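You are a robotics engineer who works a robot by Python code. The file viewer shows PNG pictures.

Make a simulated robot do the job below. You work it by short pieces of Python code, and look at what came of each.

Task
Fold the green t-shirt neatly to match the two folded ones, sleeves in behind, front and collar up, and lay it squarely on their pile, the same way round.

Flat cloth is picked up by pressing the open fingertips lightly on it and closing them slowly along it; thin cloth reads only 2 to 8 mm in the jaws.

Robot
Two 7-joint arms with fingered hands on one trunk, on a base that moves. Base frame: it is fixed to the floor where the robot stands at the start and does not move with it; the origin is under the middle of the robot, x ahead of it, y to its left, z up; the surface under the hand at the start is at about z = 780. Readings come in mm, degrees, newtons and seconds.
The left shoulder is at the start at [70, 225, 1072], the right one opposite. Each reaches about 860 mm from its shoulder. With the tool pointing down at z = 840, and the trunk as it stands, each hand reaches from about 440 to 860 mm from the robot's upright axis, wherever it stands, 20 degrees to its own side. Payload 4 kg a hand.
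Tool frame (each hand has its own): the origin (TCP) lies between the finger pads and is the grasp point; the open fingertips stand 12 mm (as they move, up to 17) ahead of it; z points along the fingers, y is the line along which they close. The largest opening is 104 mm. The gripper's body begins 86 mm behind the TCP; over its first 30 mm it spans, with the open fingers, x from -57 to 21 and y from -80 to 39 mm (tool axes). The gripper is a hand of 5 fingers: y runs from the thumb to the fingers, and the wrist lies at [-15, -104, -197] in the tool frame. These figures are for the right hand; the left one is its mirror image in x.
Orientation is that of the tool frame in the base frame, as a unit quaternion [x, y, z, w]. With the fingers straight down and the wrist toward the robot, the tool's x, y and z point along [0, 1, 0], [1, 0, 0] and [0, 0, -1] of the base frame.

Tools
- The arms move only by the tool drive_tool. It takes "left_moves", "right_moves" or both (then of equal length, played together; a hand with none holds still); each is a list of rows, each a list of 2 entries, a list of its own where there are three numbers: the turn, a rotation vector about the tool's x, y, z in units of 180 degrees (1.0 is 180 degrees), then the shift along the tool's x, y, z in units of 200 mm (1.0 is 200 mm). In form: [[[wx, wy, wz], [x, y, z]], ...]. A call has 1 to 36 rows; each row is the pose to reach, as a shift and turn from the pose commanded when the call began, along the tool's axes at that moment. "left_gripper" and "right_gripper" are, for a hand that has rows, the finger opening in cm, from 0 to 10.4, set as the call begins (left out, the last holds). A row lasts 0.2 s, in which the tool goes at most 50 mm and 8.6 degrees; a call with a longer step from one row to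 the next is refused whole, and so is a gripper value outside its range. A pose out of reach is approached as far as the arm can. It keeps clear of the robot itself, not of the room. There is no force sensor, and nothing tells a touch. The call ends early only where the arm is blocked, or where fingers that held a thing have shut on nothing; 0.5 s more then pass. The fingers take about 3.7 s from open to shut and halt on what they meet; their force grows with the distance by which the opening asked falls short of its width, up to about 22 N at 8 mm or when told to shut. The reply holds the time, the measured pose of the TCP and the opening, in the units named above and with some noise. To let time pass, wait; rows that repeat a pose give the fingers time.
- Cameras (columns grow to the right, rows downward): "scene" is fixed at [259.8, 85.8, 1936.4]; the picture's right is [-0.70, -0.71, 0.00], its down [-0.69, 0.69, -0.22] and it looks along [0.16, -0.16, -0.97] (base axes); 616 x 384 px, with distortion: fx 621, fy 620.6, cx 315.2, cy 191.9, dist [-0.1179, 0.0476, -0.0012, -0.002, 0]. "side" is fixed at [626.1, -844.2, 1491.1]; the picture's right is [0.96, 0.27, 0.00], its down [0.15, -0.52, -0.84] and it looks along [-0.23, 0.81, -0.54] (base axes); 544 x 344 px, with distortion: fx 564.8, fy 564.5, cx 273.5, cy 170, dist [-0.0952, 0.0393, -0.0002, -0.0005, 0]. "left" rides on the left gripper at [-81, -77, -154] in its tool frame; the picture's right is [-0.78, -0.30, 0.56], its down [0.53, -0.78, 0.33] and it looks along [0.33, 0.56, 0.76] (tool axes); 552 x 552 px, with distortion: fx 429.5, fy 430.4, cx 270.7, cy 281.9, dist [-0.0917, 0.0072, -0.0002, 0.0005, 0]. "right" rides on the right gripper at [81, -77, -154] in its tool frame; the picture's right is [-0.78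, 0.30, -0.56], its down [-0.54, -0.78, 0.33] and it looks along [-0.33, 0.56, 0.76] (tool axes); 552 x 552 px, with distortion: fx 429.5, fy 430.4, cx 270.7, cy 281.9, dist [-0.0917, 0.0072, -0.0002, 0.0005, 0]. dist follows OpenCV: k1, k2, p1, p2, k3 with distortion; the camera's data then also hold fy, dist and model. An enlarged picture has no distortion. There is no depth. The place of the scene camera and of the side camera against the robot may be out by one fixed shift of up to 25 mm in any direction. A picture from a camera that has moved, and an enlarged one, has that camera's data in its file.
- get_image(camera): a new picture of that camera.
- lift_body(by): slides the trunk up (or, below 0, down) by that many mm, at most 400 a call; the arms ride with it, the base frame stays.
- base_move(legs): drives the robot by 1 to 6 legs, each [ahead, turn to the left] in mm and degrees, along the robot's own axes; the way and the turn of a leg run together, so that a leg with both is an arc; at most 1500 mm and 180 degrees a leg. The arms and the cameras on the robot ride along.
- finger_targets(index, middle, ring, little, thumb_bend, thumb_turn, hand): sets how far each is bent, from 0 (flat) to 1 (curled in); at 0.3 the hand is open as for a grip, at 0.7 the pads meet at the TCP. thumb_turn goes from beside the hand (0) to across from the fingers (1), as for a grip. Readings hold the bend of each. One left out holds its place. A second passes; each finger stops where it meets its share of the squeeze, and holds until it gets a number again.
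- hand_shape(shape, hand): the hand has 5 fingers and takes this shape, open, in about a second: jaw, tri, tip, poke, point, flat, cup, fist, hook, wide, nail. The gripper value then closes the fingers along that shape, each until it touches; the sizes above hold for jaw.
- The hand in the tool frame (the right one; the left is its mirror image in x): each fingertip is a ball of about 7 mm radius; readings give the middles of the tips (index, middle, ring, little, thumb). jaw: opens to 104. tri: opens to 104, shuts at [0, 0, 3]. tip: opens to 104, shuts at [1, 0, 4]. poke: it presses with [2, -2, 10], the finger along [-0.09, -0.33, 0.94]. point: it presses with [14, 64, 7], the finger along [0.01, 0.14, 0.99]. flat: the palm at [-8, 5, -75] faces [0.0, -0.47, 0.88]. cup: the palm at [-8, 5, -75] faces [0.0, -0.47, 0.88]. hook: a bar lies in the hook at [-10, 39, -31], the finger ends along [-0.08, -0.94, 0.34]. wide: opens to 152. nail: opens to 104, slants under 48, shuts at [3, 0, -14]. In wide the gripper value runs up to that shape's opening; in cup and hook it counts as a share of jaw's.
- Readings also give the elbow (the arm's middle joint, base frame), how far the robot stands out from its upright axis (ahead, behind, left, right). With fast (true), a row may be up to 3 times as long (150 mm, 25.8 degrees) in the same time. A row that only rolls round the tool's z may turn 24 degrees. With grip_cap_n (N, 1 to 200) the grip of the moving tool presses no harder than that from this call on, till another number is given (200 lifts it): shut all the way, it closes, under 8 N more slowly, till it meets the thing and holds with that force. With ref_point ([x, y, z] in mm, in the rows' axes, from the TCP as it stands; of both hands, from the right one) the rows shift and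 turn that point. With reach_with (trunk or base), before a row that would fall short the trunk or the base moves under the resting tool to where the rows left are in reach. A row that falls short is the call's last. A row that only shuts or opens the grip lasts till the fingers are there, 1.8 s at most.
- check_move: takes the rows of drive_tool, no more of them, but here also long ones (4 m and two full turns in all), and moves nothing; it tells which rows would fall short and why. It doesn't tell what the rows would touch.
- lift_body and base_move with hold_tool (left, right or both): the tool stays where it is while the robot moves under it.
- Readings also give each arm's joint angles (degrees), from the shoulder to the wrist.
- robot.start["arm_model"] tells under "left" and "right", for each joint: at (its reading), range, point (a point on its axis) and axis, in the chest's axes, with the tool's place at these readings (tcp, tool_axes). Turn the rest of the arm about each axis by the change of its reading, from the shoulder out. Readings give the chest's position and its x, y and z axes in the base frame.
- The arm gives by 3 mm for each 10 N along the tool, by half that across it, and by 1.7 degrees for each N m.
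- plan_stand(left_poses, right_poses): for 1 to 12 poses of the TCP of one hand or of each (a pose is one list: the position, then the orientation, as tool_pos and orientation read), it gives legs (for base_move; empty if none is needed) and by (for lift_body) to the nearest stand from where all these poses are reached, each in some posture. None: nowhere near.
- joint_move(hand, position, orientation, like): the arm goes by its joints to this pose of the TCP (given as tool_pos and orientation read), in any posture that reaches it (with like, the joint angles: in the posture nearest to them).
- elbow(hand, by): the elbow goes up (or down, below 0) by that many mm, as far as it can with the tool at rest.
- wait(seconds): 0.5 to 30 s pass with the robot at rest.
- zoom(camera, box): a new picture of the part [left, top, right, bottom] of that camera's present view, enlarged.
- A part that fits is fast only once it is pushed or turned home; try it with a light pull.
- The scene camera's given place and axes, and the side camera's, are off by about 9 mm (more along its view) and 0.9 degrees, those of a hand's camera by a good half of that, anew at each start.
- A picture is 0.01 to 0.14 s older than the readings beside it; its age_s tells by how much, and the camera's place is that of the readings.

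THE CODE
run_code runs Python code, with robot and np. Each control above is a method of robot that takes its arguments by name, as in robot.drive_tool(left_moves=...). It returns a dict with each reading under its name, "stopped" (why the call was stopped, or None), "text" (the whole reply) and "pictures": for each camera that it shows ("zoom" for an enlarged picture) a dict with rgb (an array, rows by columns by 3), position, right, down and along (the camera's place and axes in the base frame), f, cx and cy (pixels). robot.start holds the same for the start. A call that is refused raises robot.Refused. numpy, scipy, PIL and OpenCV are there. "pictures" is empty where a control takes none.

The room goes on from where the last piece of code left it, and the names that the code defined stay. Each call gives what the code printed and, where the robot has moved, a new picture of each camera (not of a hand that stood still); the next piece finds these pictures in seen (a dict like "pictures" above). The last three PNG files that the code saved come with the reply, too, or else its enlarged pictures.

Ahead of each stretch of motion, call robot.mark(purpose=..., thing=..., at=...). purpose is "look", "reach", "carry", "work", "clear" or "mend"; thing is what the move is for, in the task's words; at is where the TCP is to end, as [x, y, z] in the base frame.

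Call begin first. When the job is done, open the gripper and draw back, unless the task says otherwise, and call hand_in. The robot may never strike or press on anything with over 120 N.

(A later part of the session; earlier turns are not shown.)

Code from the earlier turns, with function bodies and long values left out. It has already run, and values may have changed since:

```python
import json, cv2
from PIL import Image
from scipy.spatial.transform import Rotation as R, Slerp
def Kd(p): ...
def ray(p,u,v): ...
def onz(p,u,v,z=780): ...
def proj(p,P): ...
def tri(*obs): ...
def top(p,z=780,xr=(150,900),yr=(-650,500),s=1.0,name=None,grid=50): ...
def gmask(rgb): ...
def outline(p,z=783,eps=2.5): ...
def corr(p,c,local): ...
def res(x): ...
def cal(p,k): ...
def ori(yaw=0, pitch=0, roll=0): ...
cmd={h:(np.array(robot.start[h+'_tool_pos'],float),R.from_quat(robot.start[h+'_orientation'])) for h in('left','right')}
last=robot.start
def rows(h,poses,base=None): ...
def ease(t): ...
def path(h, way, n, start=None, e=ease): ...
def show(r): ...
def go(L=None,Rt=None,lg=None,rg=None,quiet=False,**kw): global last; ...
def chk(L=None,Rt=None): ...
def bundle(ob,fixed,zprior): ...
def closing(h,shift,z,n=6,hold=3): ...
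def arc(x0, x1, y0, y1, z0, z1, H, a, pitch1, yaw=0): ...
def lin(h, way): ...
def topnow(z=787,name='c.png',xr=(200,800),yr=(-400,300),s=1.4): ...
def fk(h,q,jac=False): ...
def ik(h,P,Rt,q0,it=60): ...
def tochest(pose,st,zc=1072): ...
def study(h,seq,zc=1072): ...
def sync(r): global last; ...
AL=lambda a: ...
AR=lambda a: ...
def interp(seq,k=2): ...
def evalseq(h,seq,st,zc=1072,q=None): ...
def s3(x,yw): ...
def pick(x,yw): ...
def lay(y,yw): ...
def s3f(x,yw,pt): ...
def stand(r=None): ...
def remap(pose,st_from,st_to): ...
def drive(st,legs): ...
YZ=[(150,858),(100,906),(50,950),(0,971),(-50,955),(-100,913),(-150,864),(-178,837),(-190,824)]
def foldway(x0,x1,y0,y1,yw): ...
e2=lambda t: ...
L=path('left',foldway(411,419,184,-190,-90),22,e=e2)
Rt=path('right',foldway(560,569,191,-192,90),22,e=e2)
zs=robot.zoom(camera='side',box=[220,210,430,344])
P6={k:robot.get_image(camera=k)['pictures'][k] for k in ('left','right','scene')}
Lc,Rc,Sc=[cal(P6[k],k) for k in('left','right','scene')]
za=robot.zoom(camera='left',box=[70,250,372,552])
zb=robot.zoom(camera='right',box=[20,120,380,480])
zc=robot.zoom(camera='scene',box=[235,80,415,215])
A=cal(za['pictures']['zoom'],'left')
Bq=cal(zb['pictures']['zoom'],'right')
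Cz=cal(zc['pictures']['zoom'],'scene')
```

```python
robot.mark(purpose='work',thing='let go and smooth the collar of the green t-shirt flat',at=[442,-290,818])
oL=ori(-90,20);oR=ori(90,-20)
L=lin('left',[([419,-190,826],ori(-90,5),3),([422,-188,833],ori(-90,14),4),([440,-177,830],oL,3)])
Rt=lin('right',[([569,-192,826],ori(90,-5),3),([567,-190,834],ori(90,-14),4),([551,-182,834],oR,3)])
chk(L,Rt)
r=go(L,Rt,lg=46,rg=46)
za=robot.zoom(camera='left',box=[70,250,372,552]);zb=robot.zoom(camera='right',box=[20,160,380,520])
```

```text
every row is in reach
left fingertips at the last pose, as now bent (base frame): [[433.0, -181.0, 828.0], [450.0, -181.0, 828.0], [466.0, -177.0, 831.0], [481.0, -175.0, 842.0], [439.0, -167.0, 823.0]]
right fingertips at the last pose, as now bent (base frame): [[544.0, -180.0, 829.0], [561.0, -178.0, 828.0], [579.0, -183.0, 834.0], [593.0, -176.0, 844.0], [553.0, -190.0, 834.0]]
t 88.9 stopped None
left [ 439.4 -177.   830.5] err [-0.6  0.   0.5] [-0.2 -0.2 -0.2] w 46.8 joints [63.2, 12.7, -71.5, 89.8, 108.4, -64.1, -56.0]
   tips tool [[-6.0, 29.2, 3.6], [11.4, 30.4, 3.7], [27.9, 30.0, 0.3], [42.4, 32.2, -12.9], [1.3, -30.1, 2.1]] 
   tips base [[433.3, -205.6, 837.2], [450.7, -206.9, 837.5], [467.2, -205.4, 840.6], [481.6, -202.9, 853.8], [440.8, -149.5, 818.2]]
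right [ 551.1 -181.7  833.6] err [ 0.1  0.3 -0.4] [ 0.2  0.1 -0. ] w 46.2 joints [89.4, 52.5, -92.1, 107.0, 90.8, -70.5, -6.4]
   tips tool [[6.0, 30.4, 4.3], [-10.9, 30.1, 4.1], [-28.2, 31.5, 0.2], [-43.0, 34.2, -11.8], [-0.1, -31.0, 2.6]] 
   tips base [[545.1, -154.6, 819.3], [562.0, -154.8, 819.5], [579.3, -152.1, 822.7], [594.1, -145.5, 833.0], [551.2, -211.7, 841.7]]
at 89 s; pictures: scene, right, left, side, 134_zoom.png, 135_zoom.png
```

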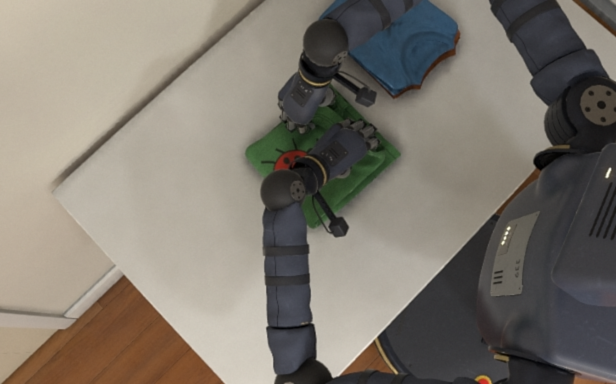

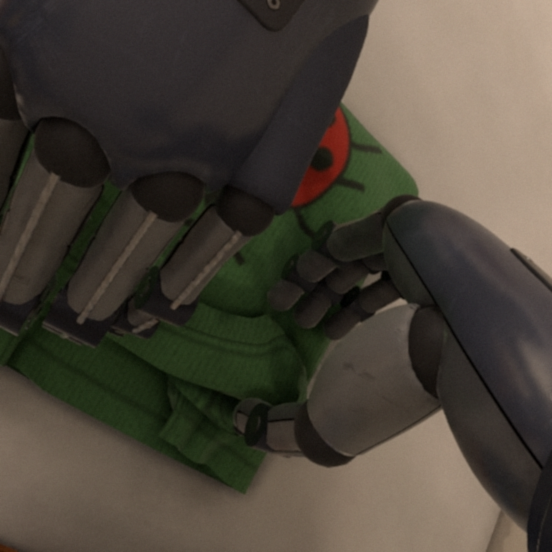

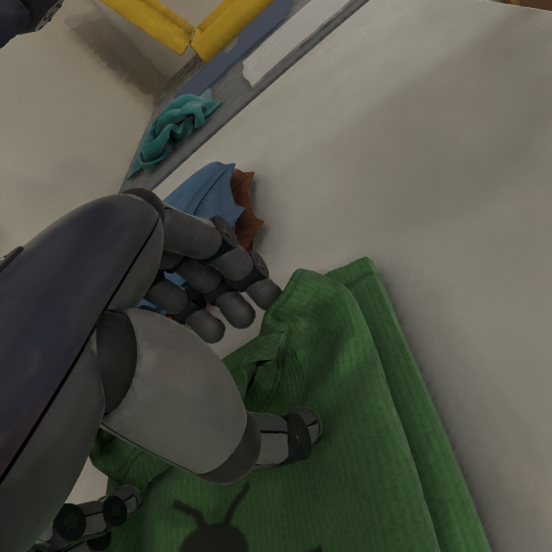

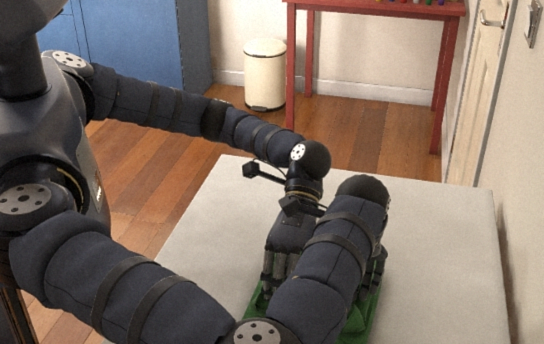

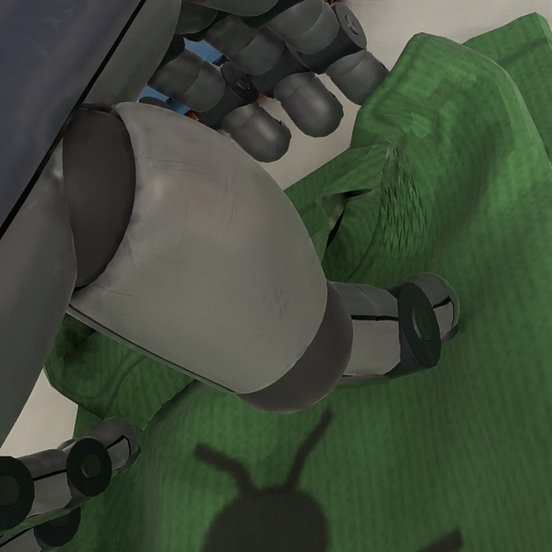

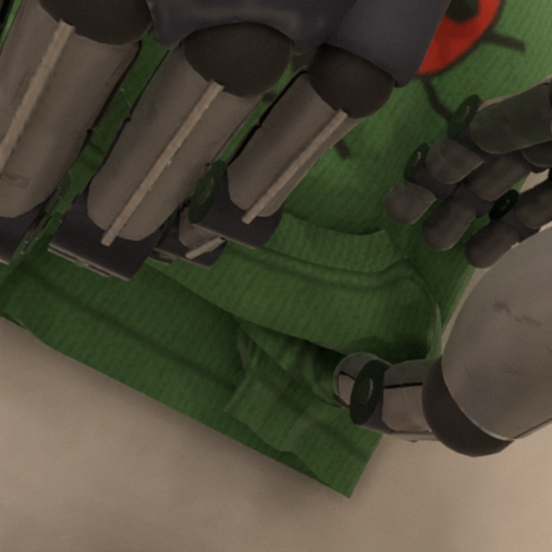

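```python
A=cal(za['pictures']['zoom'],'left');Bq=cal(zb['pictures']['zoom'],'right')
print('far tip',tri((A,143,430),(Bq,386,229)))
for z in (797,803,810): print(z,'R',[onz(Bq,u,v,z)[:2].round().tolist() for u,v in((386,229),(300,218),(438,340),(300,340),(160,268))],'L',[onz(A,u,v,z)[:2].round().tolist() for u,v in((330,240),(390,148),(420,35),(500,65),(195,380))])
zc=robot.zoom(camera='scene',box=[235,80,415,230])
```

```text
far tip (array([ 548.50802381, -162.43886682,  808.08413273]), [1.2, 1.2])
797 R [[554.0, -159.0], [523.0, -173.0], [595.0, -185.0], [545.0, -209.0], [492.0, -210.0]] L [[480.0, -202.0], [452.0, -224.0], [432.0, -269.0], [407.0, -230.0], [539.0, -179.0]]
803 R [[552.0, -160.0], [522.0, -174.0], [591.0, -185.0], [543.0, -209.0], [491.0, -210.0]] L [[475.0, -196.0], [449.0, -217.0], [429.0, -260.0], [405.0, -223.0], [532.0, -174.0]]
810 R [[549.0, -162.0], [520.0, -175.0], [587.0, -186.0], [540.0, -209.0], [490.0, -210.0]] L [[470.0, -189.0], [444.0, -209.0], [426.0, -250.0], [403.0, -214.0], [523.0, -168.0]]
at 89 s; pictures: 137_zoom.png
```

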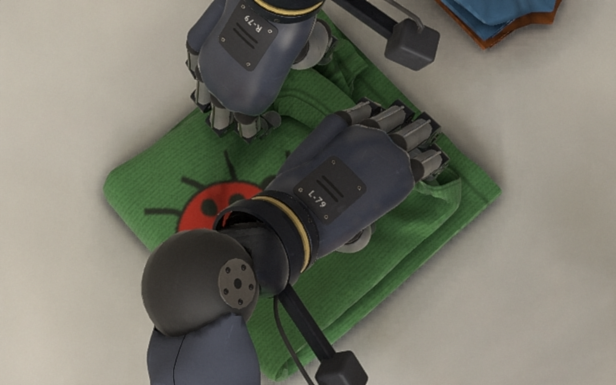

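```python
oR=ori(90,-24)
Rt=lin('right',[([542,-176,830],oR,2),([540,-177,820],oR,2),([542,-215,819],oR,6),([545,-255,819],oR,6),([547,-280,822],oR,3),([550,-288,845],ori(90,-18),2),([575,-270,915],ori(90,0),4)])
L=path('left',[([425,-177,880],ori(-80,12)),([385,-200,930],ori(0,0))],len(Rt))
chk(L,Rt)
r=go(L,Rt)
Sc=topnow(z=800,xr=(330,730),yr=(-400,50),s=2);zs=robot.zoom(camera='side',box=[220,210,430,344]);Image.fromarray(zs['pictures']['zoom']['rgb']).save('d.png')
```

```text
every row is in reach
left fingertips at the last pose, as now bent (base frame): [[414.0, -206.0, 927.0], [414.0, -189.0, 927.0], [414.0, -172.0, 930.0], [416.0, -158.0, 943.0], [353.0, -200.0, 928.0]]
right fingertips at the last pose, as now bent (base frame): [[569.0, -240.0, 911.0], [586.0, -240.0, 911.0], [603.0, -239.0, 915.0], [618.0, -237.0, 927.0], [575.0, -301.0, 912.0]]
t 94.8 stopped None
left [ 384.8 -200.   930.2] err [-0.2  0.   0.2] [ 0.1 -0.1 -0.2] w 46.8 joints [94.6, -0.8, -81.9, 121.6, 60.9, -95.6, 90.1]
   tips tool [[-6.0, 29.2, 3.6], [11.4, 30.4, 3.7], [27.9, 30.0, 0.3], [42.4, 32.2, -12.9], [1.3, -30.1, 2.1]] 
   tips base [[414.0, -206.1, 926.6], [415.2, -188.7, 926.6], [414.9, -172.2, 930.0], [417.1, -157.7, 943.2], [354.7, -198.6, 928.1]]
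right [ 576.  -270.2  915.2] err [ 1.  -0.2  0.2] [ 0.1 -0.3  0.1] w 46.2 joints [92.4, 77.9, -85.3, 112.0, 110.4, -63.3, -29.8]
   tips tool [[6.0, 30.4, 4.3], [-10.9, 30.1, 4.1], [-28.2, 31.5, 0.2], [-43.0, 34.2, -11.8], [-0.1, -31.0, 2.6]] 
   tips base [[570.0, -239.8, 910.9], [586.9, -240.1, 911.2], [604.1, -238.6, 915.2], [618.9, -235.9, 927.3], [576.2, -301.2, 912.5]]
at 95 s; pictures: scene, right, left, side, c.png, d.png
```

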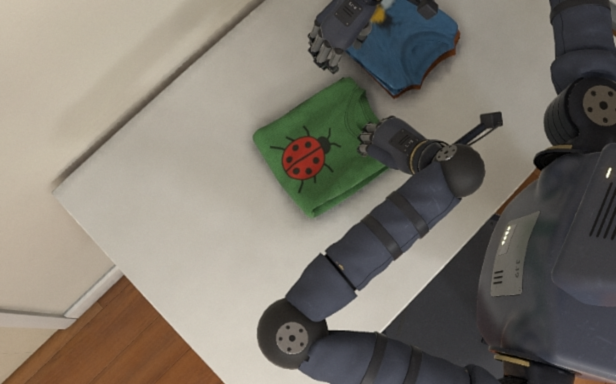

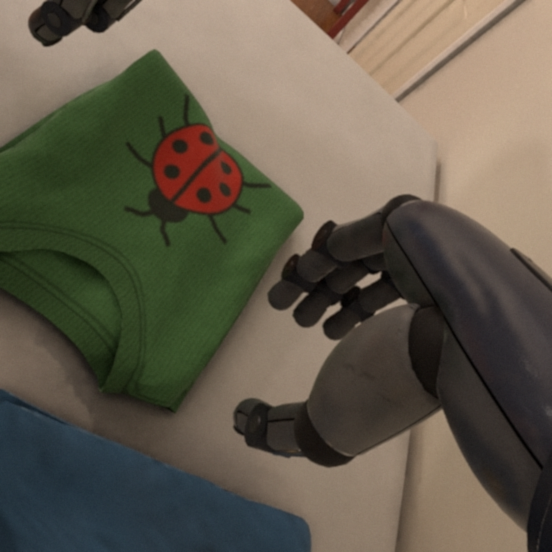

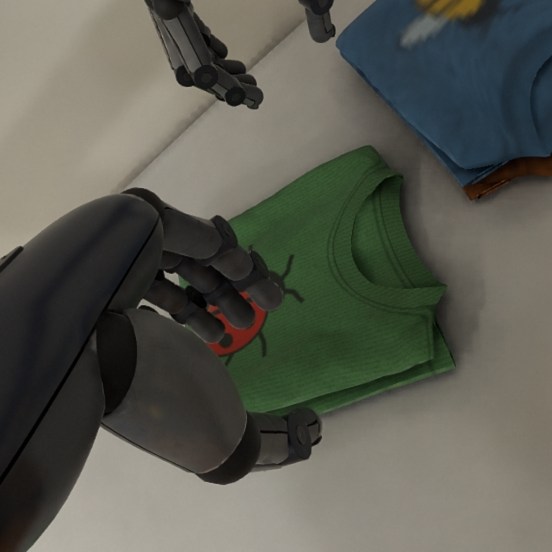

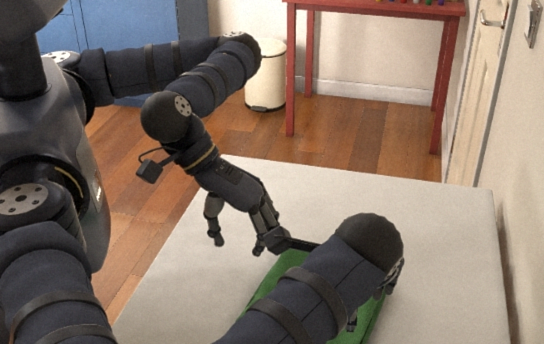

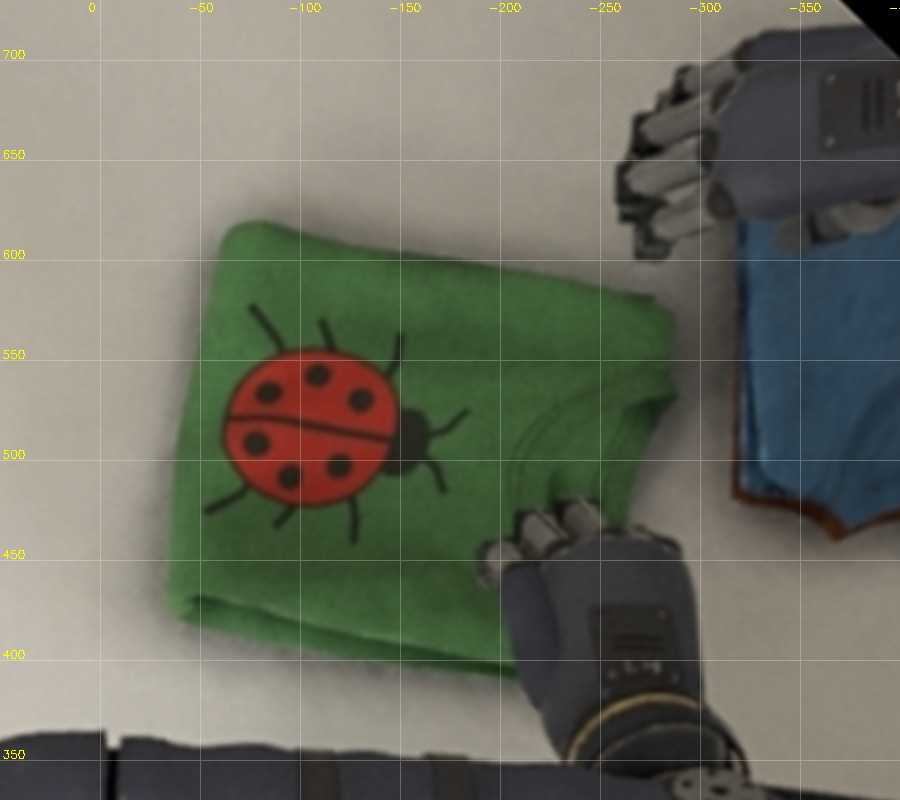

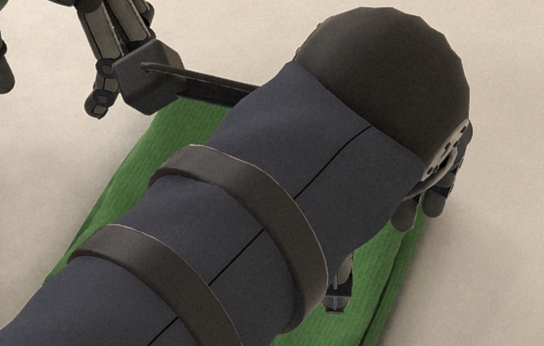

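```python
P7={k:robot.get_image(camera=k)['pictures'][k] for k in ('left','right','scene')}
Lc,Rc,Sc=[cal(P7[k],k) for k in('left','right','scene')]
za=robot.zoom(camera='left',box=[240,130,520,410]);zb=robot.zoom(camera='right',box=[0,200,260,460]);zc=robot.zoom(camera='scene',box=[235,65,415,230])
```

```text
at 95 s; pictures: 146_zoom.png, 147_zoom.png, 148_zoom.png
```

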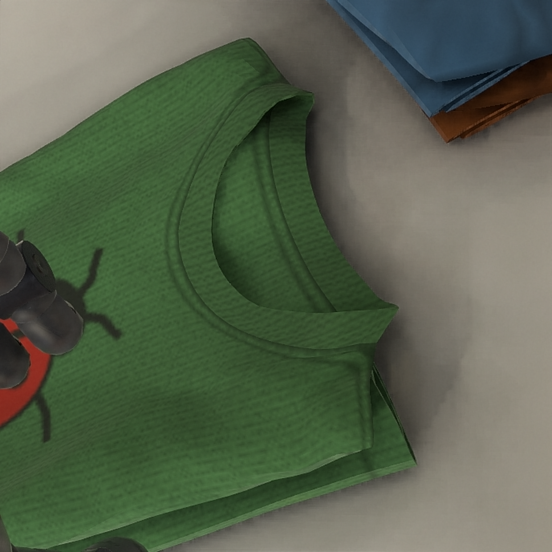

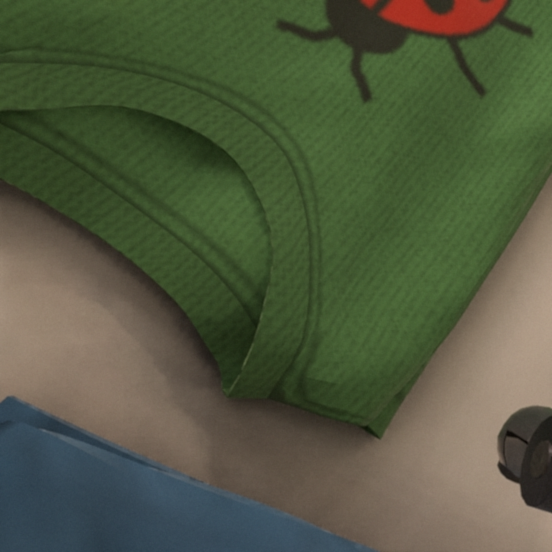

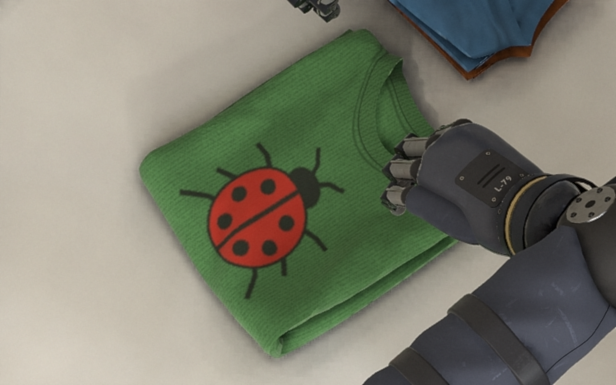

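```python
A=cal(za['pictures']['zoom'],'left');Bq=cal(zb['pictures']['zoom'],'right');Cz=cal(zc['pictures']['zoom'],'scene')
print('far tip',tri((A,313,94),(Bq,226,394)),tri((A,313,94),(Bq,226,394),(Cz,403,60)))
print('far sh corner',tri((A,250,39),(Bq,372,428)))
print('antennae',tri((A,101,250),(Bq,368,100)),tri((A,120,336),(Bq,279,23)))
print('pile corner blue',tri((A,432,116),(Bq,11,397)),'orange',tri((A,447,142),(Cz,467,79)))
print('far hem corner',onz(Bq,381,437,783).round(),'near hem corner',onz(A,415,464,785).round())
for z in (795,803,810): print(z,'near tip',onz(A,398,307,z).round(),'near sh corner',onz(A,368,450,z).round())
print('legs',[tri((Rc,*a),(Cz,*b))[0].round().tolist() for a,b in(((270,185),(181,191)),((250,212),(217,169)),((226,242),(259,144)),((187,96),(247,298)),((160,117),(285,275)),((126,143),(326,251)))])
print('spots',[tri((Rc,*a),(Cz,*b))[0].round().tolist() for a,b in(((204,194),(268,186)),((171,172),(286,222)),((225,189),(240,194)),((180,146),(269,248)),((225,168),(224,220)),((207,137),(240,247)))])
top(Lc,z=795,xr=(350,640),yr=(-350,-100),s=3,name='a.png',grid=20);top(Rc,z=795,xr=(380,650),yr=(-340,0),s=3,name='b.png',grid=20);
```

```text
far tip (array([ 532.83606336, -292.54234366,  793.89135402]), [1.7, 1.7]) (array([ 532.50917089, -292.18717706,  793.26698455]), [1.9, 1.7, 1.2])
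far sh corner (array([ 577.31842147, -283.92710285,  797.44698298]), [2.9, 2.9])
antennae (array([ 523.94802027, -181.70068747,  801.54835259]), [1.7, 1.7]) (array([ 483.88818334, -171.80564894,  795.8834302 ]), [1.9, 1.9])
pile corner blue (array([ 484.2481314 , -319.39837811,  805.13810777]), [2.3, 2.3]) orange (array([ 484.26911393, -322.7591312 ,  781.45811596]), [0.4, 0.4])
far hem corner [ 588. -279.  783.] near hem corner [ 382. -251.  785.]
795 near tip [ 430. -275.  795.] near sh corner [ 391. -241.  795.]
803 near tip [ 427. -275.  803.] near sh corner [ 388. -242.  803.]
810 near tip [ 424. -275.  810.] near sh corner [ 386. -243.  810.]
legs [[573.0, -74.0, 812.0], [568.0, -109.0, 806.0], [560.0, -150.0, 805.0], [471.0, -51.0, 813.0], [465.0, -86.0, 808.0], [457.0, -125.0, 803.0]]
spots [[527.0, -128.0, 812.0], [497.0, -120.0, 800.0], [539.0, -108.0, 809.0], [491.0, -94.0, 803.0], [532.0, -84.0, 805.0], [505.0, -76.0, 813.0]]
at 95 s; pictures: a.png, b.png
```

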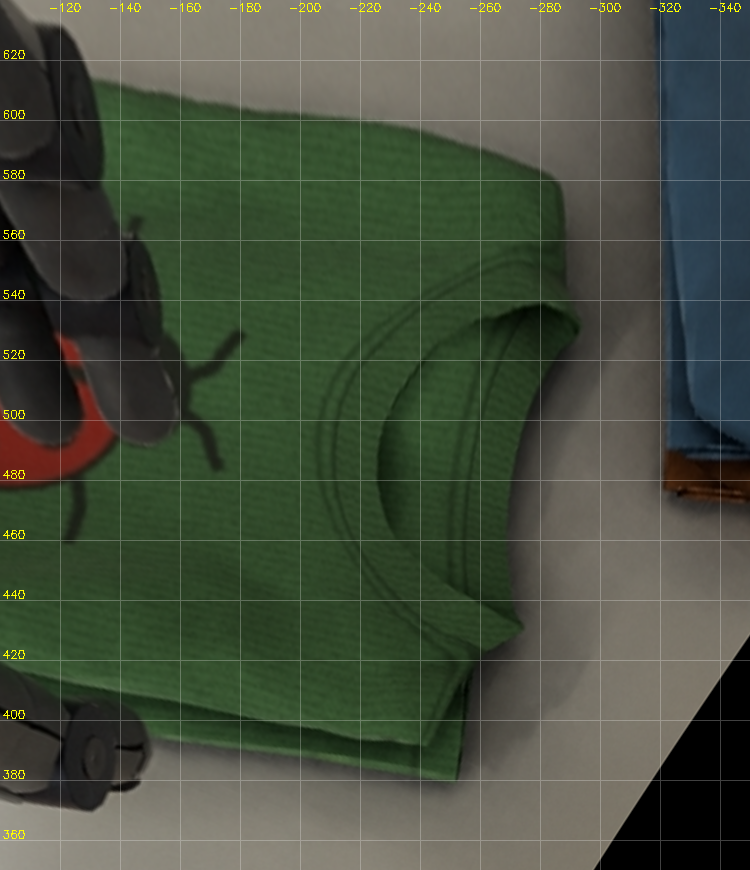

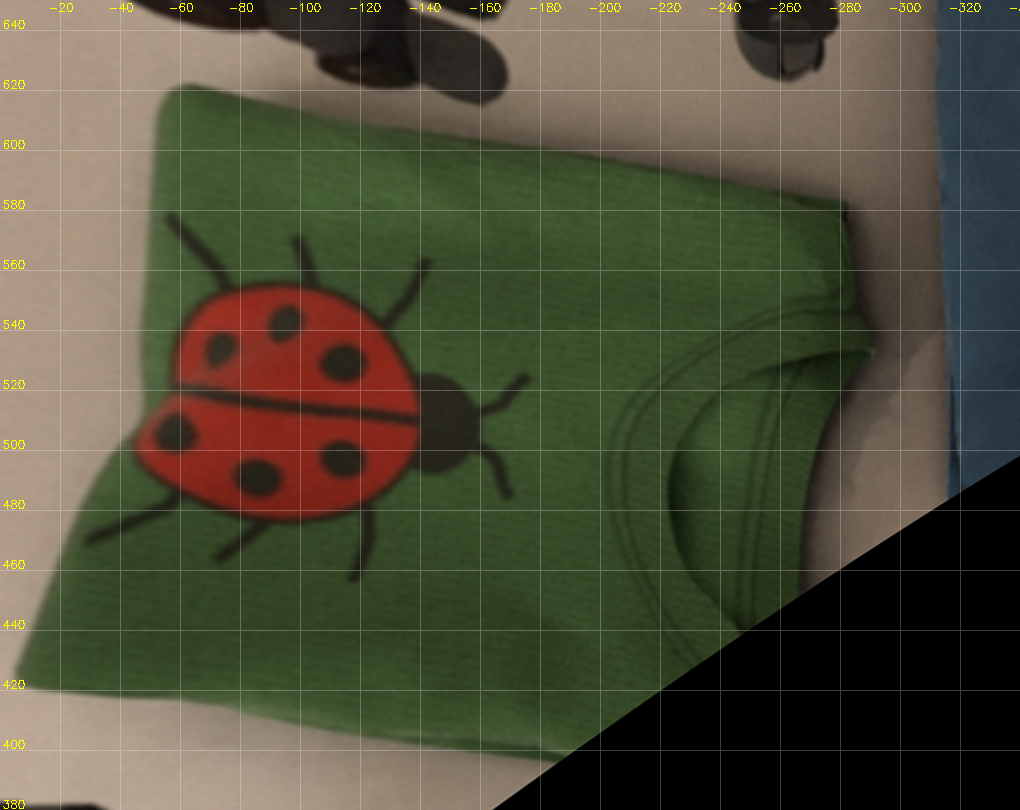

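```python
def u2(a): return np.array([np.cos(np.radians(a)),np.sin(np.radians(a)),0])
HP=81.5;OP=np.array([481,-283.5,0.]);HT=2.3;OT=np.array([466,-421.5,0.])
yL,yR=HP-32,HP+32
thL=np.array([392,-243,0.]);thR=np.array([576,-273,0.]);W=58
openL=thL+u2(yL)*(W/2+7);openR=thR+u2(yR)*(W/2+7)
shutL=openL+u2(yL)*25;shutR=openR+u2(yR)*25
def toPile(p): return R.from_euler('z',HT-HP,degrees=True).apply(p-OP)+OT
Z=np.array([0,0,1.])
fL,fR=toPile(shutL),toPile(shutR);dy=HT-HP
print(openL,openR,shutL,shutR,fL,fR,np.linalg.norm(fL-fR))
pk={'left':[(openL+Z*860,ori(yL)),(openL+Z*800,ori(yL)),(shutL+Z*800,ori(yL)),(shutL+u2(HP)*40+Z*900,ori(yL)),(shutL+u2(HP)*50+Z*1020,ori(yL))],
    'right':[(openR+Z*860,ori(yR)),(openR+Z*800,ori(yR)),(shutR+Z*800,ori(yR)),(shutR+u2(HP)*40+Z*900,ori(yR)),(shutR+u2(HP)*50+Z*1020,ori(yR))]}
ly={h:[(f+u2(HT)*d+Z*z,ori(y+dy)) for d,z in((178,1020),(168,985),(114,915),(54,858),(0,833),(-25,833))] for h,f,y in(('left',fL,yL),('right',fR,yR))}
now=stand()
for ahead in (0,30,60):
  for hd in (15,10,5,0,-5,-10,-15):
    st=drive(now,[[ahead,hd-now[2]]])
    print(ahead,hd,st.round(),'pick',[round(evalseq(h,pk[h],st)[0]) for h in pk],'lay',[round(evalseq(h,ly[h],st)[0]) for h in pk])
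```

```text
[ 415.38012974 -215.62538524    0.        ] [ 561.64503352 -239.98583732    0.        ] [ 431.61633095 -196.6152361     0.        ] [ 551.6763068  -217.05933546    0.        ] [ 542.09221904 -356.71047022    0.        ] [ 544.50723698 -478.47469603    0.        ] 121.7881726576614
0 15 [  31. -246.   15.] pick [12, 28] lay [-129, 14]
0 10 [  31. -246.   10.] pick [15, 27] lay [-128, 17]
0 5 [  31. -246.    5.] pick [11, 26] lay [4, 20]
0 0 [  31. -246.    0.] pick [7, 25] lay [17, 23]
0 -5 [  31. -246.   -5.] pick [3, 20] lay [26, 27]
0 -10 [  31. -246.  -10.] pick [-5, 11] lay [32, 32]
0 -15 [  31. -246.  -15.] pick [-17, -16] lay [28, 29]
30 15 [  59. -235.   15.] pick [9, 30] lay [-96, 10]
30 10 [  59. -236.   10.] pick [10, 29] lay [-25, 12]
30 5 [  59. -237.    5.] pick [6, 28] lay [11, 15]
30 0 [  60. -238.    0.] pick [2, 27] lay [20, 18]
30 -5 [  60. -240.   -5.] pick [-12, 25] lay [29, 22]
30 -10 [  60. -241.  -10.] pick [-27, 17] lay [28, 26]
30 -15 [  60. -242.  -15.] pick [-10, 8] lay [24, 30]
60 15 [  86. -223.   15.] pick [6, 31] lay [-81, 6]
60 10 [  87. -226.   10.] pick [5, 31] lay [4, 8]
60 5 [  88. -228.    5.] pick [1, 30] lay [14, 10]
60 0 [  88. -231.    0.] pick [-17, 29] lay [23, 13]
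60 -5 [  89. -233.   -5.] pick [-29, 28] lay [29, 16]
60 -10 [  89. -236.  -10.] pick [-5, 21] lay [25, 20]
60 -15 [  89. -238.  -15.] pick [-5, 13] lay [20, 24]
at 95 s; pictures: none, as the robot has not moved
```

```python
Sp=np.array([now[0],now[1],10.]);Sl=np.array([now[0],now[1],-7.])
Lq=[remap(cmd['left'],Sp,now)]+[remap(p,Sp,now) for p in pk['left']]+[remap(p,Sl,now) for p in ly['left']]
Rq=[remap(cmd['right'],Sp,now)]+[remap(p,Sp,now) for p in pk['right']]+[remap(p,Sl,now) for p in ly['right']]
rr=robot.check_move(left_moves=rows('left',Lq),right_moves=rows('right',Rq));print(rr['text'])
for h in pk: print(h,np.round(evalseq(h,pk[h],Sp)[1]).astype(int).tolist())
```

```text
every row is in reach
left fingertips at the last pose, as now bent (base frame): [[519.0, -51.0, 829.0], [517.0, -34.0, 829.0], [515.0, -17.0, 833.0], [516.0, -3.0, 846.0], [458.0, -52.0, 830.0]]
right fingertips at the last pose, as now bent (base frame): [[567.0, -114.0, 829.0], [583.0, -120.0, 829.0], [600.0, -124.0, 833.0], [614.0, -127.0, 845.0], [553.0, -174.0, 830.0]]
left [[117, -7, -111, 113, 90, -91, 154], [105, -7, -114, 111, 80, -95, 157], [103, -3, -114, 111, 77, -96, 154], [121, 6, -111, 117, 89, -92, 145], [138, 10, -107, 112, 104, -93, 130]]
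right [[79, 36, -75, 86, 111, -76, -57], [72, 35, -75, 85, 107, -72, -61], [71, 33, -75, 86, 104, -72, -57], [81, 26, -71, 82, 108, -79, -50], [94, 21, -69, 74, 115, -88, -46]]
at 95 s; pictures: scene, side
```

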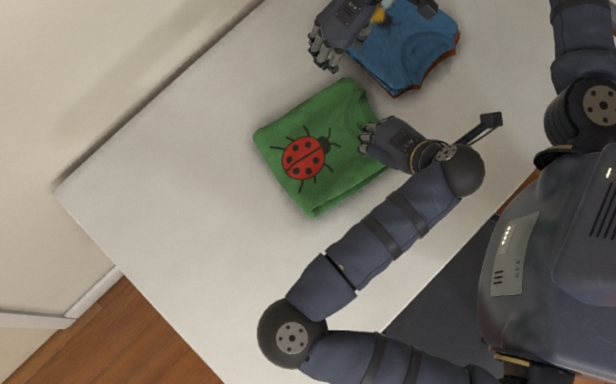

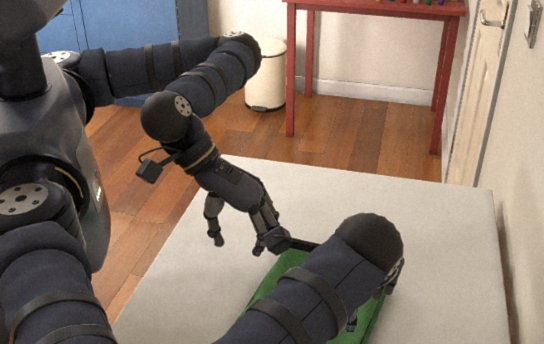

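```python
robot.mark(purpose='reach',thing='collar-end corners of the folded green t-shirt',at=[415,-216,801])
r=robot.base_move(legs=[[0,float(10-now[2])]],hold_tool='both');sync(r);print(r['stopped'],stand())
L=path('left',[(openL+Z*850,ori(yL,2))],12);Rt=path('right',[(openR+Z*850,ori(yR,1))],12)
r=go(L,Rt,lg=W,rg=W)
P8={k:robot.get_image(camera=k)['pictures'][k] for k in ('left','right','scene')}
Lc,Rc,Sc=[cal(P8[k],k) for k in('left','right','scene')]
def overlay(h,p,zz,name,box=(150,230,450,530)):
    tp=R.from_quat(last[h+'_orientation']).apply(np.array(last[h+'_fingertips']))+last[h+'_tool_pos']
    im=np.clip(cv2.resize(p['rgb'],None,fx=2,fy=2,interpolation=cv2.INTER_CUBIC)*1.5,0,255).astype(np.uint8)
    for t in tp:
        u=proj(p,[t[0],t[1],zz])[0]; cv2.circle(im,(int(u[0]*2+1),int(u[1]*2+1)),4,(0,255,255),-1)
    Image.fromarray(im[box[1]*2:box[3]*2,box[0]*2:box[2]*2]).save(name)
overlay('left',Lc,795,'a.png',(200,252,500,552));overlay('right',Rc,795,'b.png',(60,252,360,552))
```

```text
None [  30.9        -245.5           9.86359805]
t 101.5 stopped None
left [ 415.6 -215.6  849.5] err [ 0.2  0.  -0.5] [-0.3  0.1  0. ] w 58.2 joints [96.9, -2.9, -100.1, 112.5, 75.1, -112.7, 152.5]
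   tips tool [[-6.0, 35.8, 3.8], [10.8, 35.5, 3.8], [27.8, 36.6, -0.1], [41.8, 38.2, -12.3], [0.6, -37.4, 2.8]] 
   tips base [[443.5, -192.2, 846.8], [430.5, -181.5, 846.8], [418.2, -169.7, 850.7], [408.3, -159.7, 862.9], [390.9, -243.6, 845.6]]
right [ 561.6 -239.8  849.7] err [-0.   0.2 -0.3] [-0.3  0.1  0.2] w 55.8 joints [84.2, 36.6, -85.9, 85.7, 117.7, -69.8, -60.8]
   tips tool [[6.3, 36.4, 4.8], [-10.9, 36.6, 3.9], [-27.8, 35.1, -0.1], [-42.7, 38.5, -12.5], [-0.3, -37.0, 3.1]] 
   tips base [[541.2, -208.9, 845.4], [556.9, -201.9, 846.2], [573.0, -196.5, 850.2], [585.4, -187.5, 862.6], [576.7, -273.5, 846.1]]
at 102 s; pictures: scene, right, left, side, a.png, b.png
```

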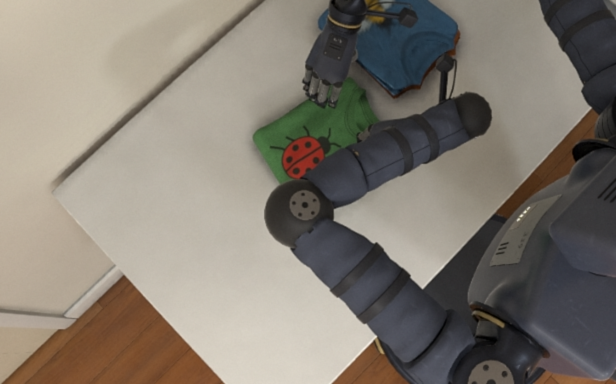

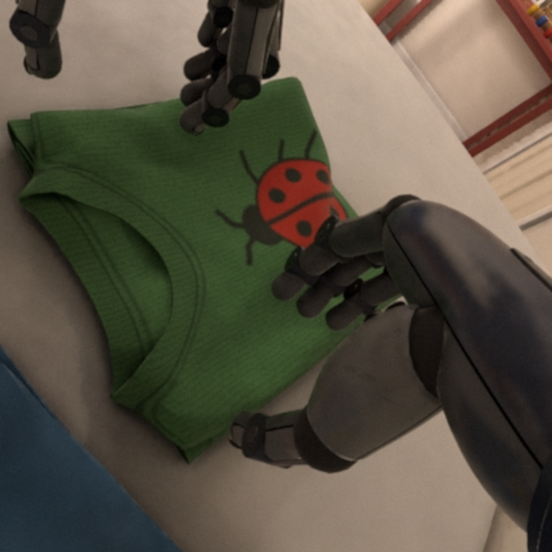

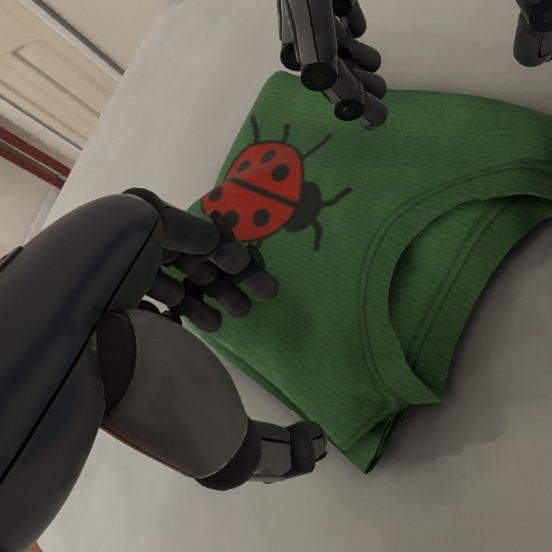

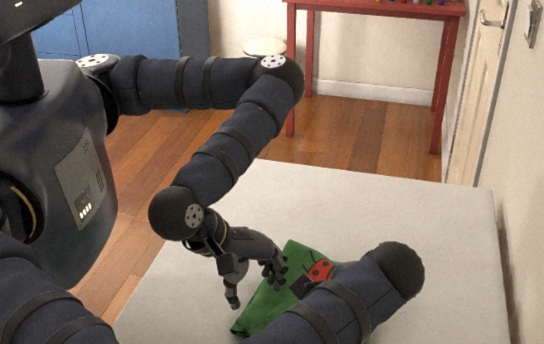

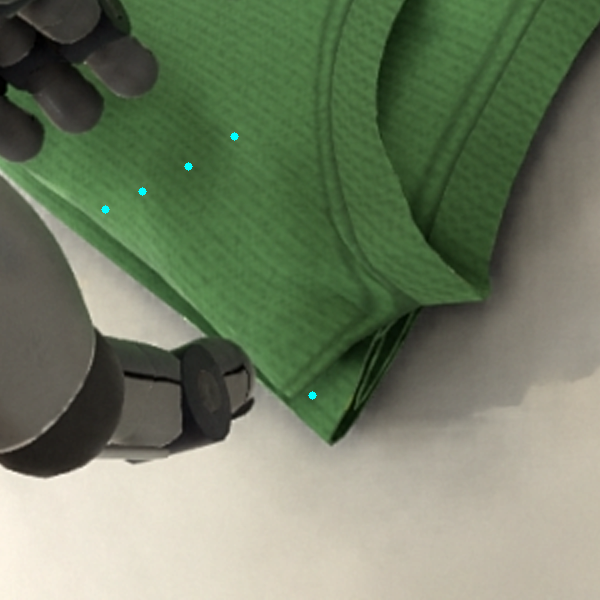

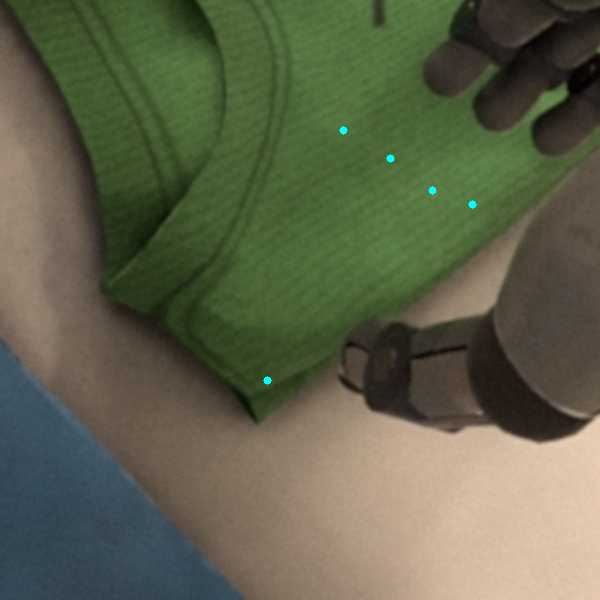

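```python
print('near sh',tri((Lc,344,451),(Rc,33,113)));print('near hem',tri((Lc,366,474),(Rc,7,122)))
print('near tip',tri((Lc,443,402),(Rc,21,196)))
print('far hem',onz(Rc,189,463,783).round(1),'far sh',[onz(Rc,186,449,z).round(1) for z in(790,796)],'far tip',onz(Rc,111,396,794).round(1))
print('antennae',tri((Lc,351,189),(Rc,249,264)),tri((Lc,316,249),(Rc,217,211)))
print('fold corners',onz(Lc,280,72,812).round(),onz(Rc,297,78,812).round())
```

```text
near sh (array([ 388.84536356, -238.94481675,  801.67245857]), [2.2, 2.2])
near hem (array([ 382.97408073, -249.33367933,  791.45675596]), [2.3, 2.3])
near tip (array([ 429.24443553, -272.08153842,  801.98916401]), [2.9, 2.9])
far hem [ 586. -278.  783.] far sh [array([ 577.8, -277. ,  790. ]), array([ 576.2, -279. ,  796. ])] far tip [ 532.6 -290.4  794. ]
antennae (array([ 522.73905635, -183.09980341,  805.09938411]), [0.7, 0.7]) (array([ 483.84774124, -171.4154614 ,  797.33827171]), [0.7, 0.7])
fold corners [612. -81. 812.] [423. -23. 812.]
at 102 s; pictures: none, as the robot has not moved
```

```python
thL=np.array([395,-237,0.]);thR=np.array([573,-272,0.])
openL=thL+u2(yL)*37;openR=thR+u2(yR)*37
r=go(path('left',[(openL+Z*800,ori(yL,1.5))],6),path('right',[(openR+Z*800,ori(yR,1.5))],6))
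za=robot.zoom(camera='left',box=[180,230,450,500]);zb=robot.zoom(camera='right',box=[110,230,380,500])
```

```text
t 103.3 stopped None
left [ 418.7 -209.   800.6] err [-0.3 -0.1  0.6] [-0.   0.1  0.1] w 58.2 joints [89.8, -1.7, -103.6, 111.6, 67.4, -111.9, 152.1]
   tips tool [[-6.0, 35.8, 3.8], [10.9, 36.0, 2.9], [27.8, 36.6, -0.1], [41.8, 38.2, -12.3], [0.6, -37.4, 2.8]] 
   tips base [[446.5, -185.6, 797.7], [433.8, -174.5, 798.6], [421.2, -163.1, 801.6], [411.4, -153.1, 813.9], [394.1, -237.0, 796.9]]
right [ 558.2 -238.1  800.7] err [-0.  -0.   0.7] [-0.1 -0.2  0.2] w 55.8 joints [80.0, 36.5, -88.0, 85.2, 116.2, -65.2, -64.0]
   tips tool [[6.3, 36.4, 4.8], [-10.9, 36.6, 3.9], [-27.8, 35.1, -0.1], [-42.7, 38.5, -12.5], [-0.3, -37.0, 3.1]] 
   tips base [[537.8, -207.2, 796.8], [553.5, -200.1, 797.7], [569.6, -194.8, 801.7], [582.0, -186.0, 814.2], [573.3, -271.8, 796.7]]
at 103 s; pictures: scene, right, left, side, 158_zoom.png, 159_zoom.png
```

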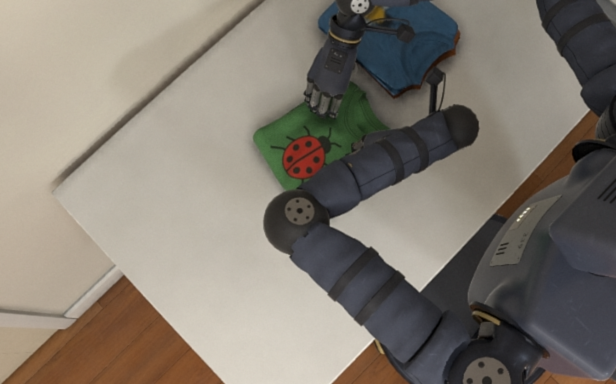

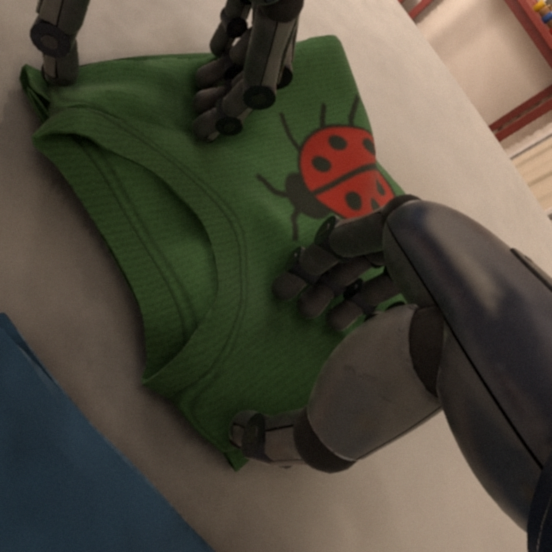

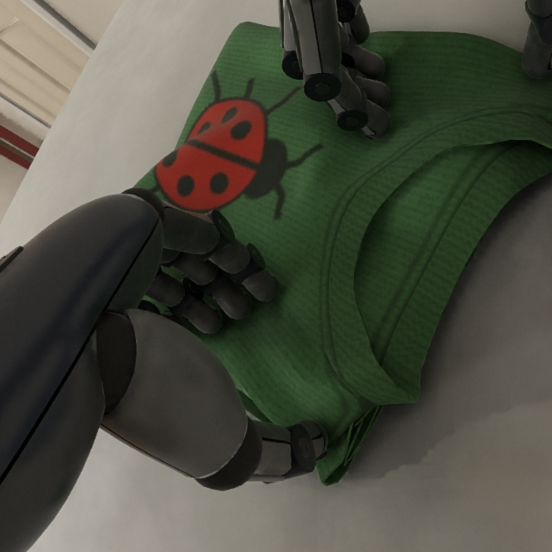

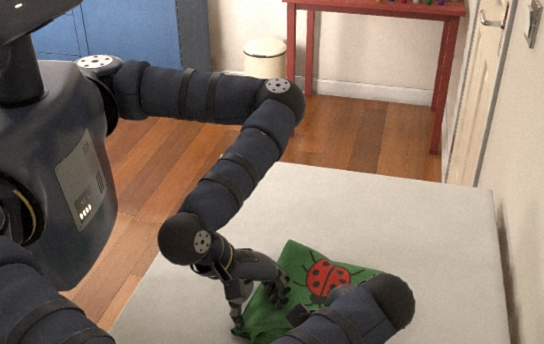

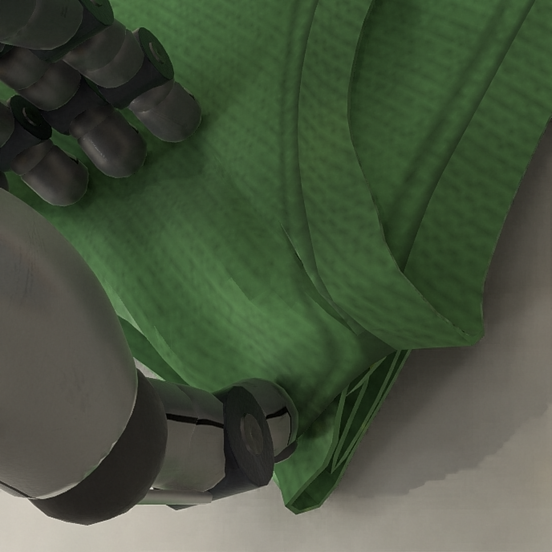

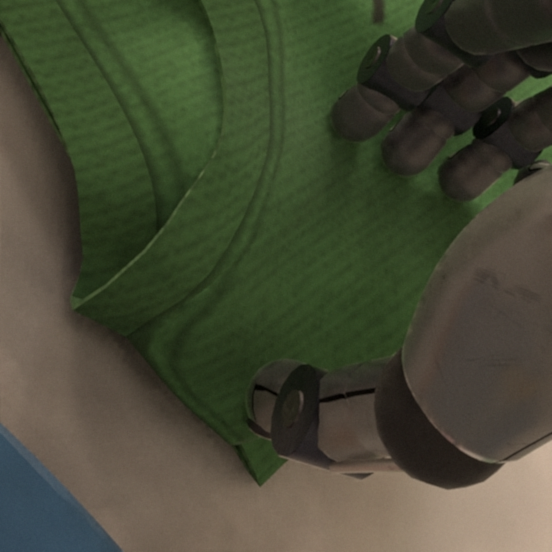

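```python
robot.mark(purpose='carry',thing='folded green t-shirt to the pile',at=[545,-357,835])
r=go(closing('left',u2(yL)[:2]*24,798.7,n=10,hold=4),closing('right',u2(yR)[:2]*24,798.7,n=10,hold=4),lg=0,rg=0)
za=robot.zoom(camera='left',box=[180,230,450,500]);zb=robot.zoom(camera='right',box=[110,230,380,500])
```

```text
t 106.6 stopped None
left [ 434.1 -191.7  800.3] err [-0.5 -1.1  1.6] [-0.2  0.   0. ] w 0.0 joints [92.9, 0.8, -106.8, 111.5, 67.7, -107.0, 150.4]
   tips tool [[-7.4, 2.8, 4.1], [10.2, 3.3, 3.6], [28.5, 1.4, 0.3], [41.6, 1.9, -12.3], [-0.7, -15.7, 3.3]] 
   tips base [[441.6, -194.3, 796.3], [428.5, -182.5, 796.8], [413.3, -172.1, 800.0], [403.5, -163.5, 812.6], [424.5, -204.0, 796.6]]
right [ 547.8 -216.1  800.8] err [-0.9 -0.   2.1] [-0.2 -0.2  0.2] w 0.0 joints [79.6, 34.1, -88.3, 86.0, 114.6, -63.4, -61.1]
   tips tool [[6.8, 3.7, 4.5], [-12.1, 4.8, 5.1], [-27.6, 1.1, 0.9], [-43.4, 1.7, -12.5], [-0.6, -14.3, 4.6]] 
   tips base [[540.1, -215.3, 796.4], [556.9, -206.7, 795.8], [572.6, -204.0, 800.0], [587.0, -197.4, 813.4], [554.1, -228.9, 795.9]]
at 107 s; pictures: scene, right, left, side, 162_zoom.png, 163_zoom.png
```

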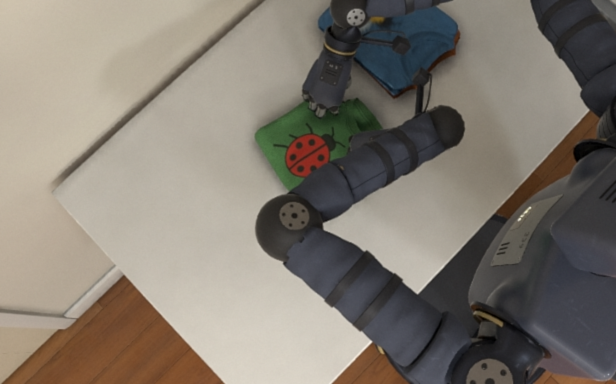

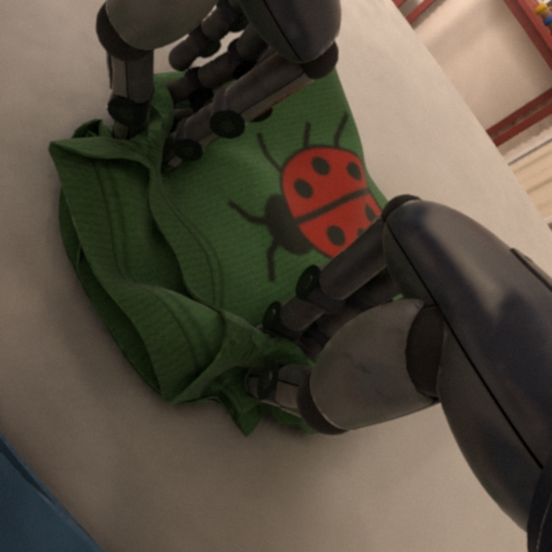

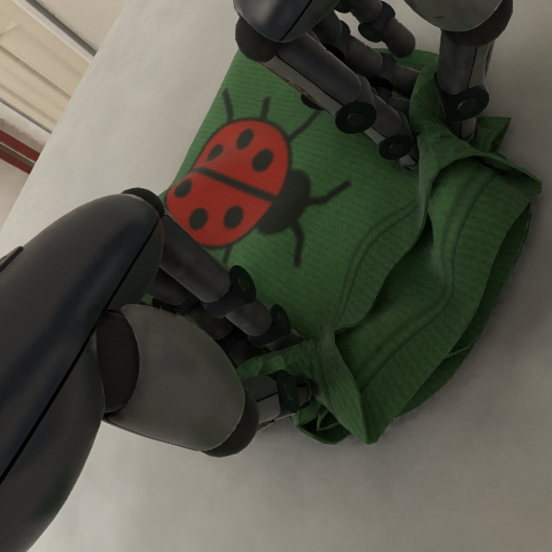

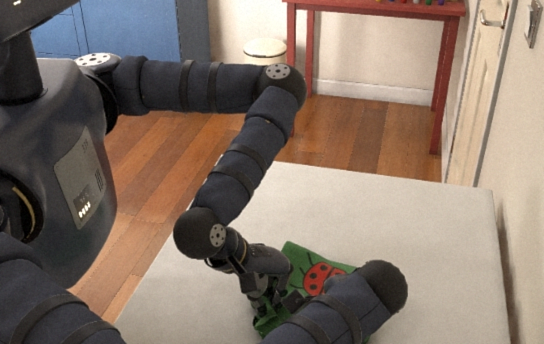

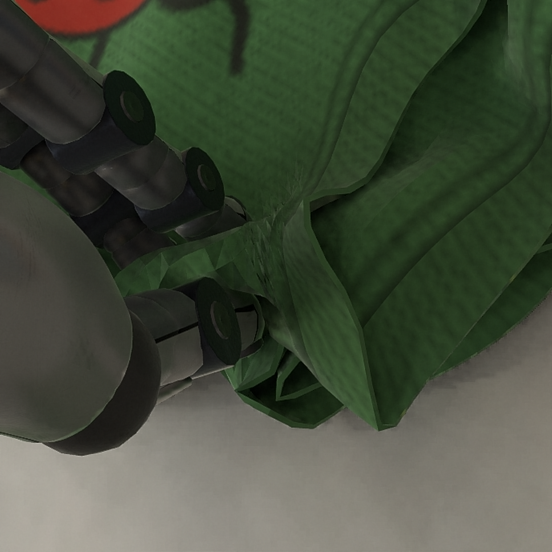

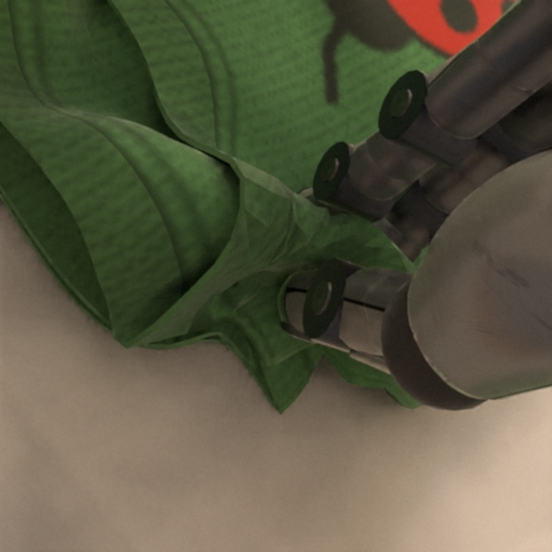

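```python
shutL=cmd['left'][0]*[1,1,0];shutR=cmd['right'][0]*[1,1,0]
r=go(path('left',[(shutL+u2(HP)*20+Z*870,ori(yL))],6),path('right',[(shutR+u2(HP)*20+Z*870,ori(yR))],6))
zs=robot.zoom(camera='side',box=[190,210,400,344])
```

```text
t 108.6 stopped None
left [ 437.9 -171.   870.2] err [ 0.3 -0.2  0.2] [ 0.1 -0.1  0. ] w 0.0 joints [106.5, 5.5, -104.4, 115.7, 79.5, -103.1, 147.2]
   tips tool [[-7.4, 2.8, 4.1], [9.1, 3.2, 4.5], [27.2, 0.4, 0.3], [41.6, 1.9, -12.3], [-1.5, -14.2, 3.8]] 
   tips base [[445.4, -173.7, 866.1], [433.1, -162.7, 865.7], [417.5, -153.0, 869.9], [407.5, -142.6, 882.5], [429.8, -182.8, 866.4]]
right [ 551.4 -197.   869.8] err [-0.2 -0.7 -0.2] [-0.1 -0.   0.2] w 0.0 joints [86.9, 31.0, -86.1, 85.2, 116.5, -69.0, -54.8]
   tips tool [[6.8, 3.7, 4.5], [-13.4, 3.6, 5.3], [-26.5, 1.0, 1.4], [-43.4, 1.7, -12.5], [0.9, -14.0, 3.4]] 
   tips base [[543.7, -196.3, 865.3], [562.2, -188.3, 864.5], [575.3, -185.5, 868.4], [590.5, -178.0, 882.3], [556.2, -210.2, 866.4]]
at 109 s; pictures: scene, right, left, side, 166_zoom.png
```

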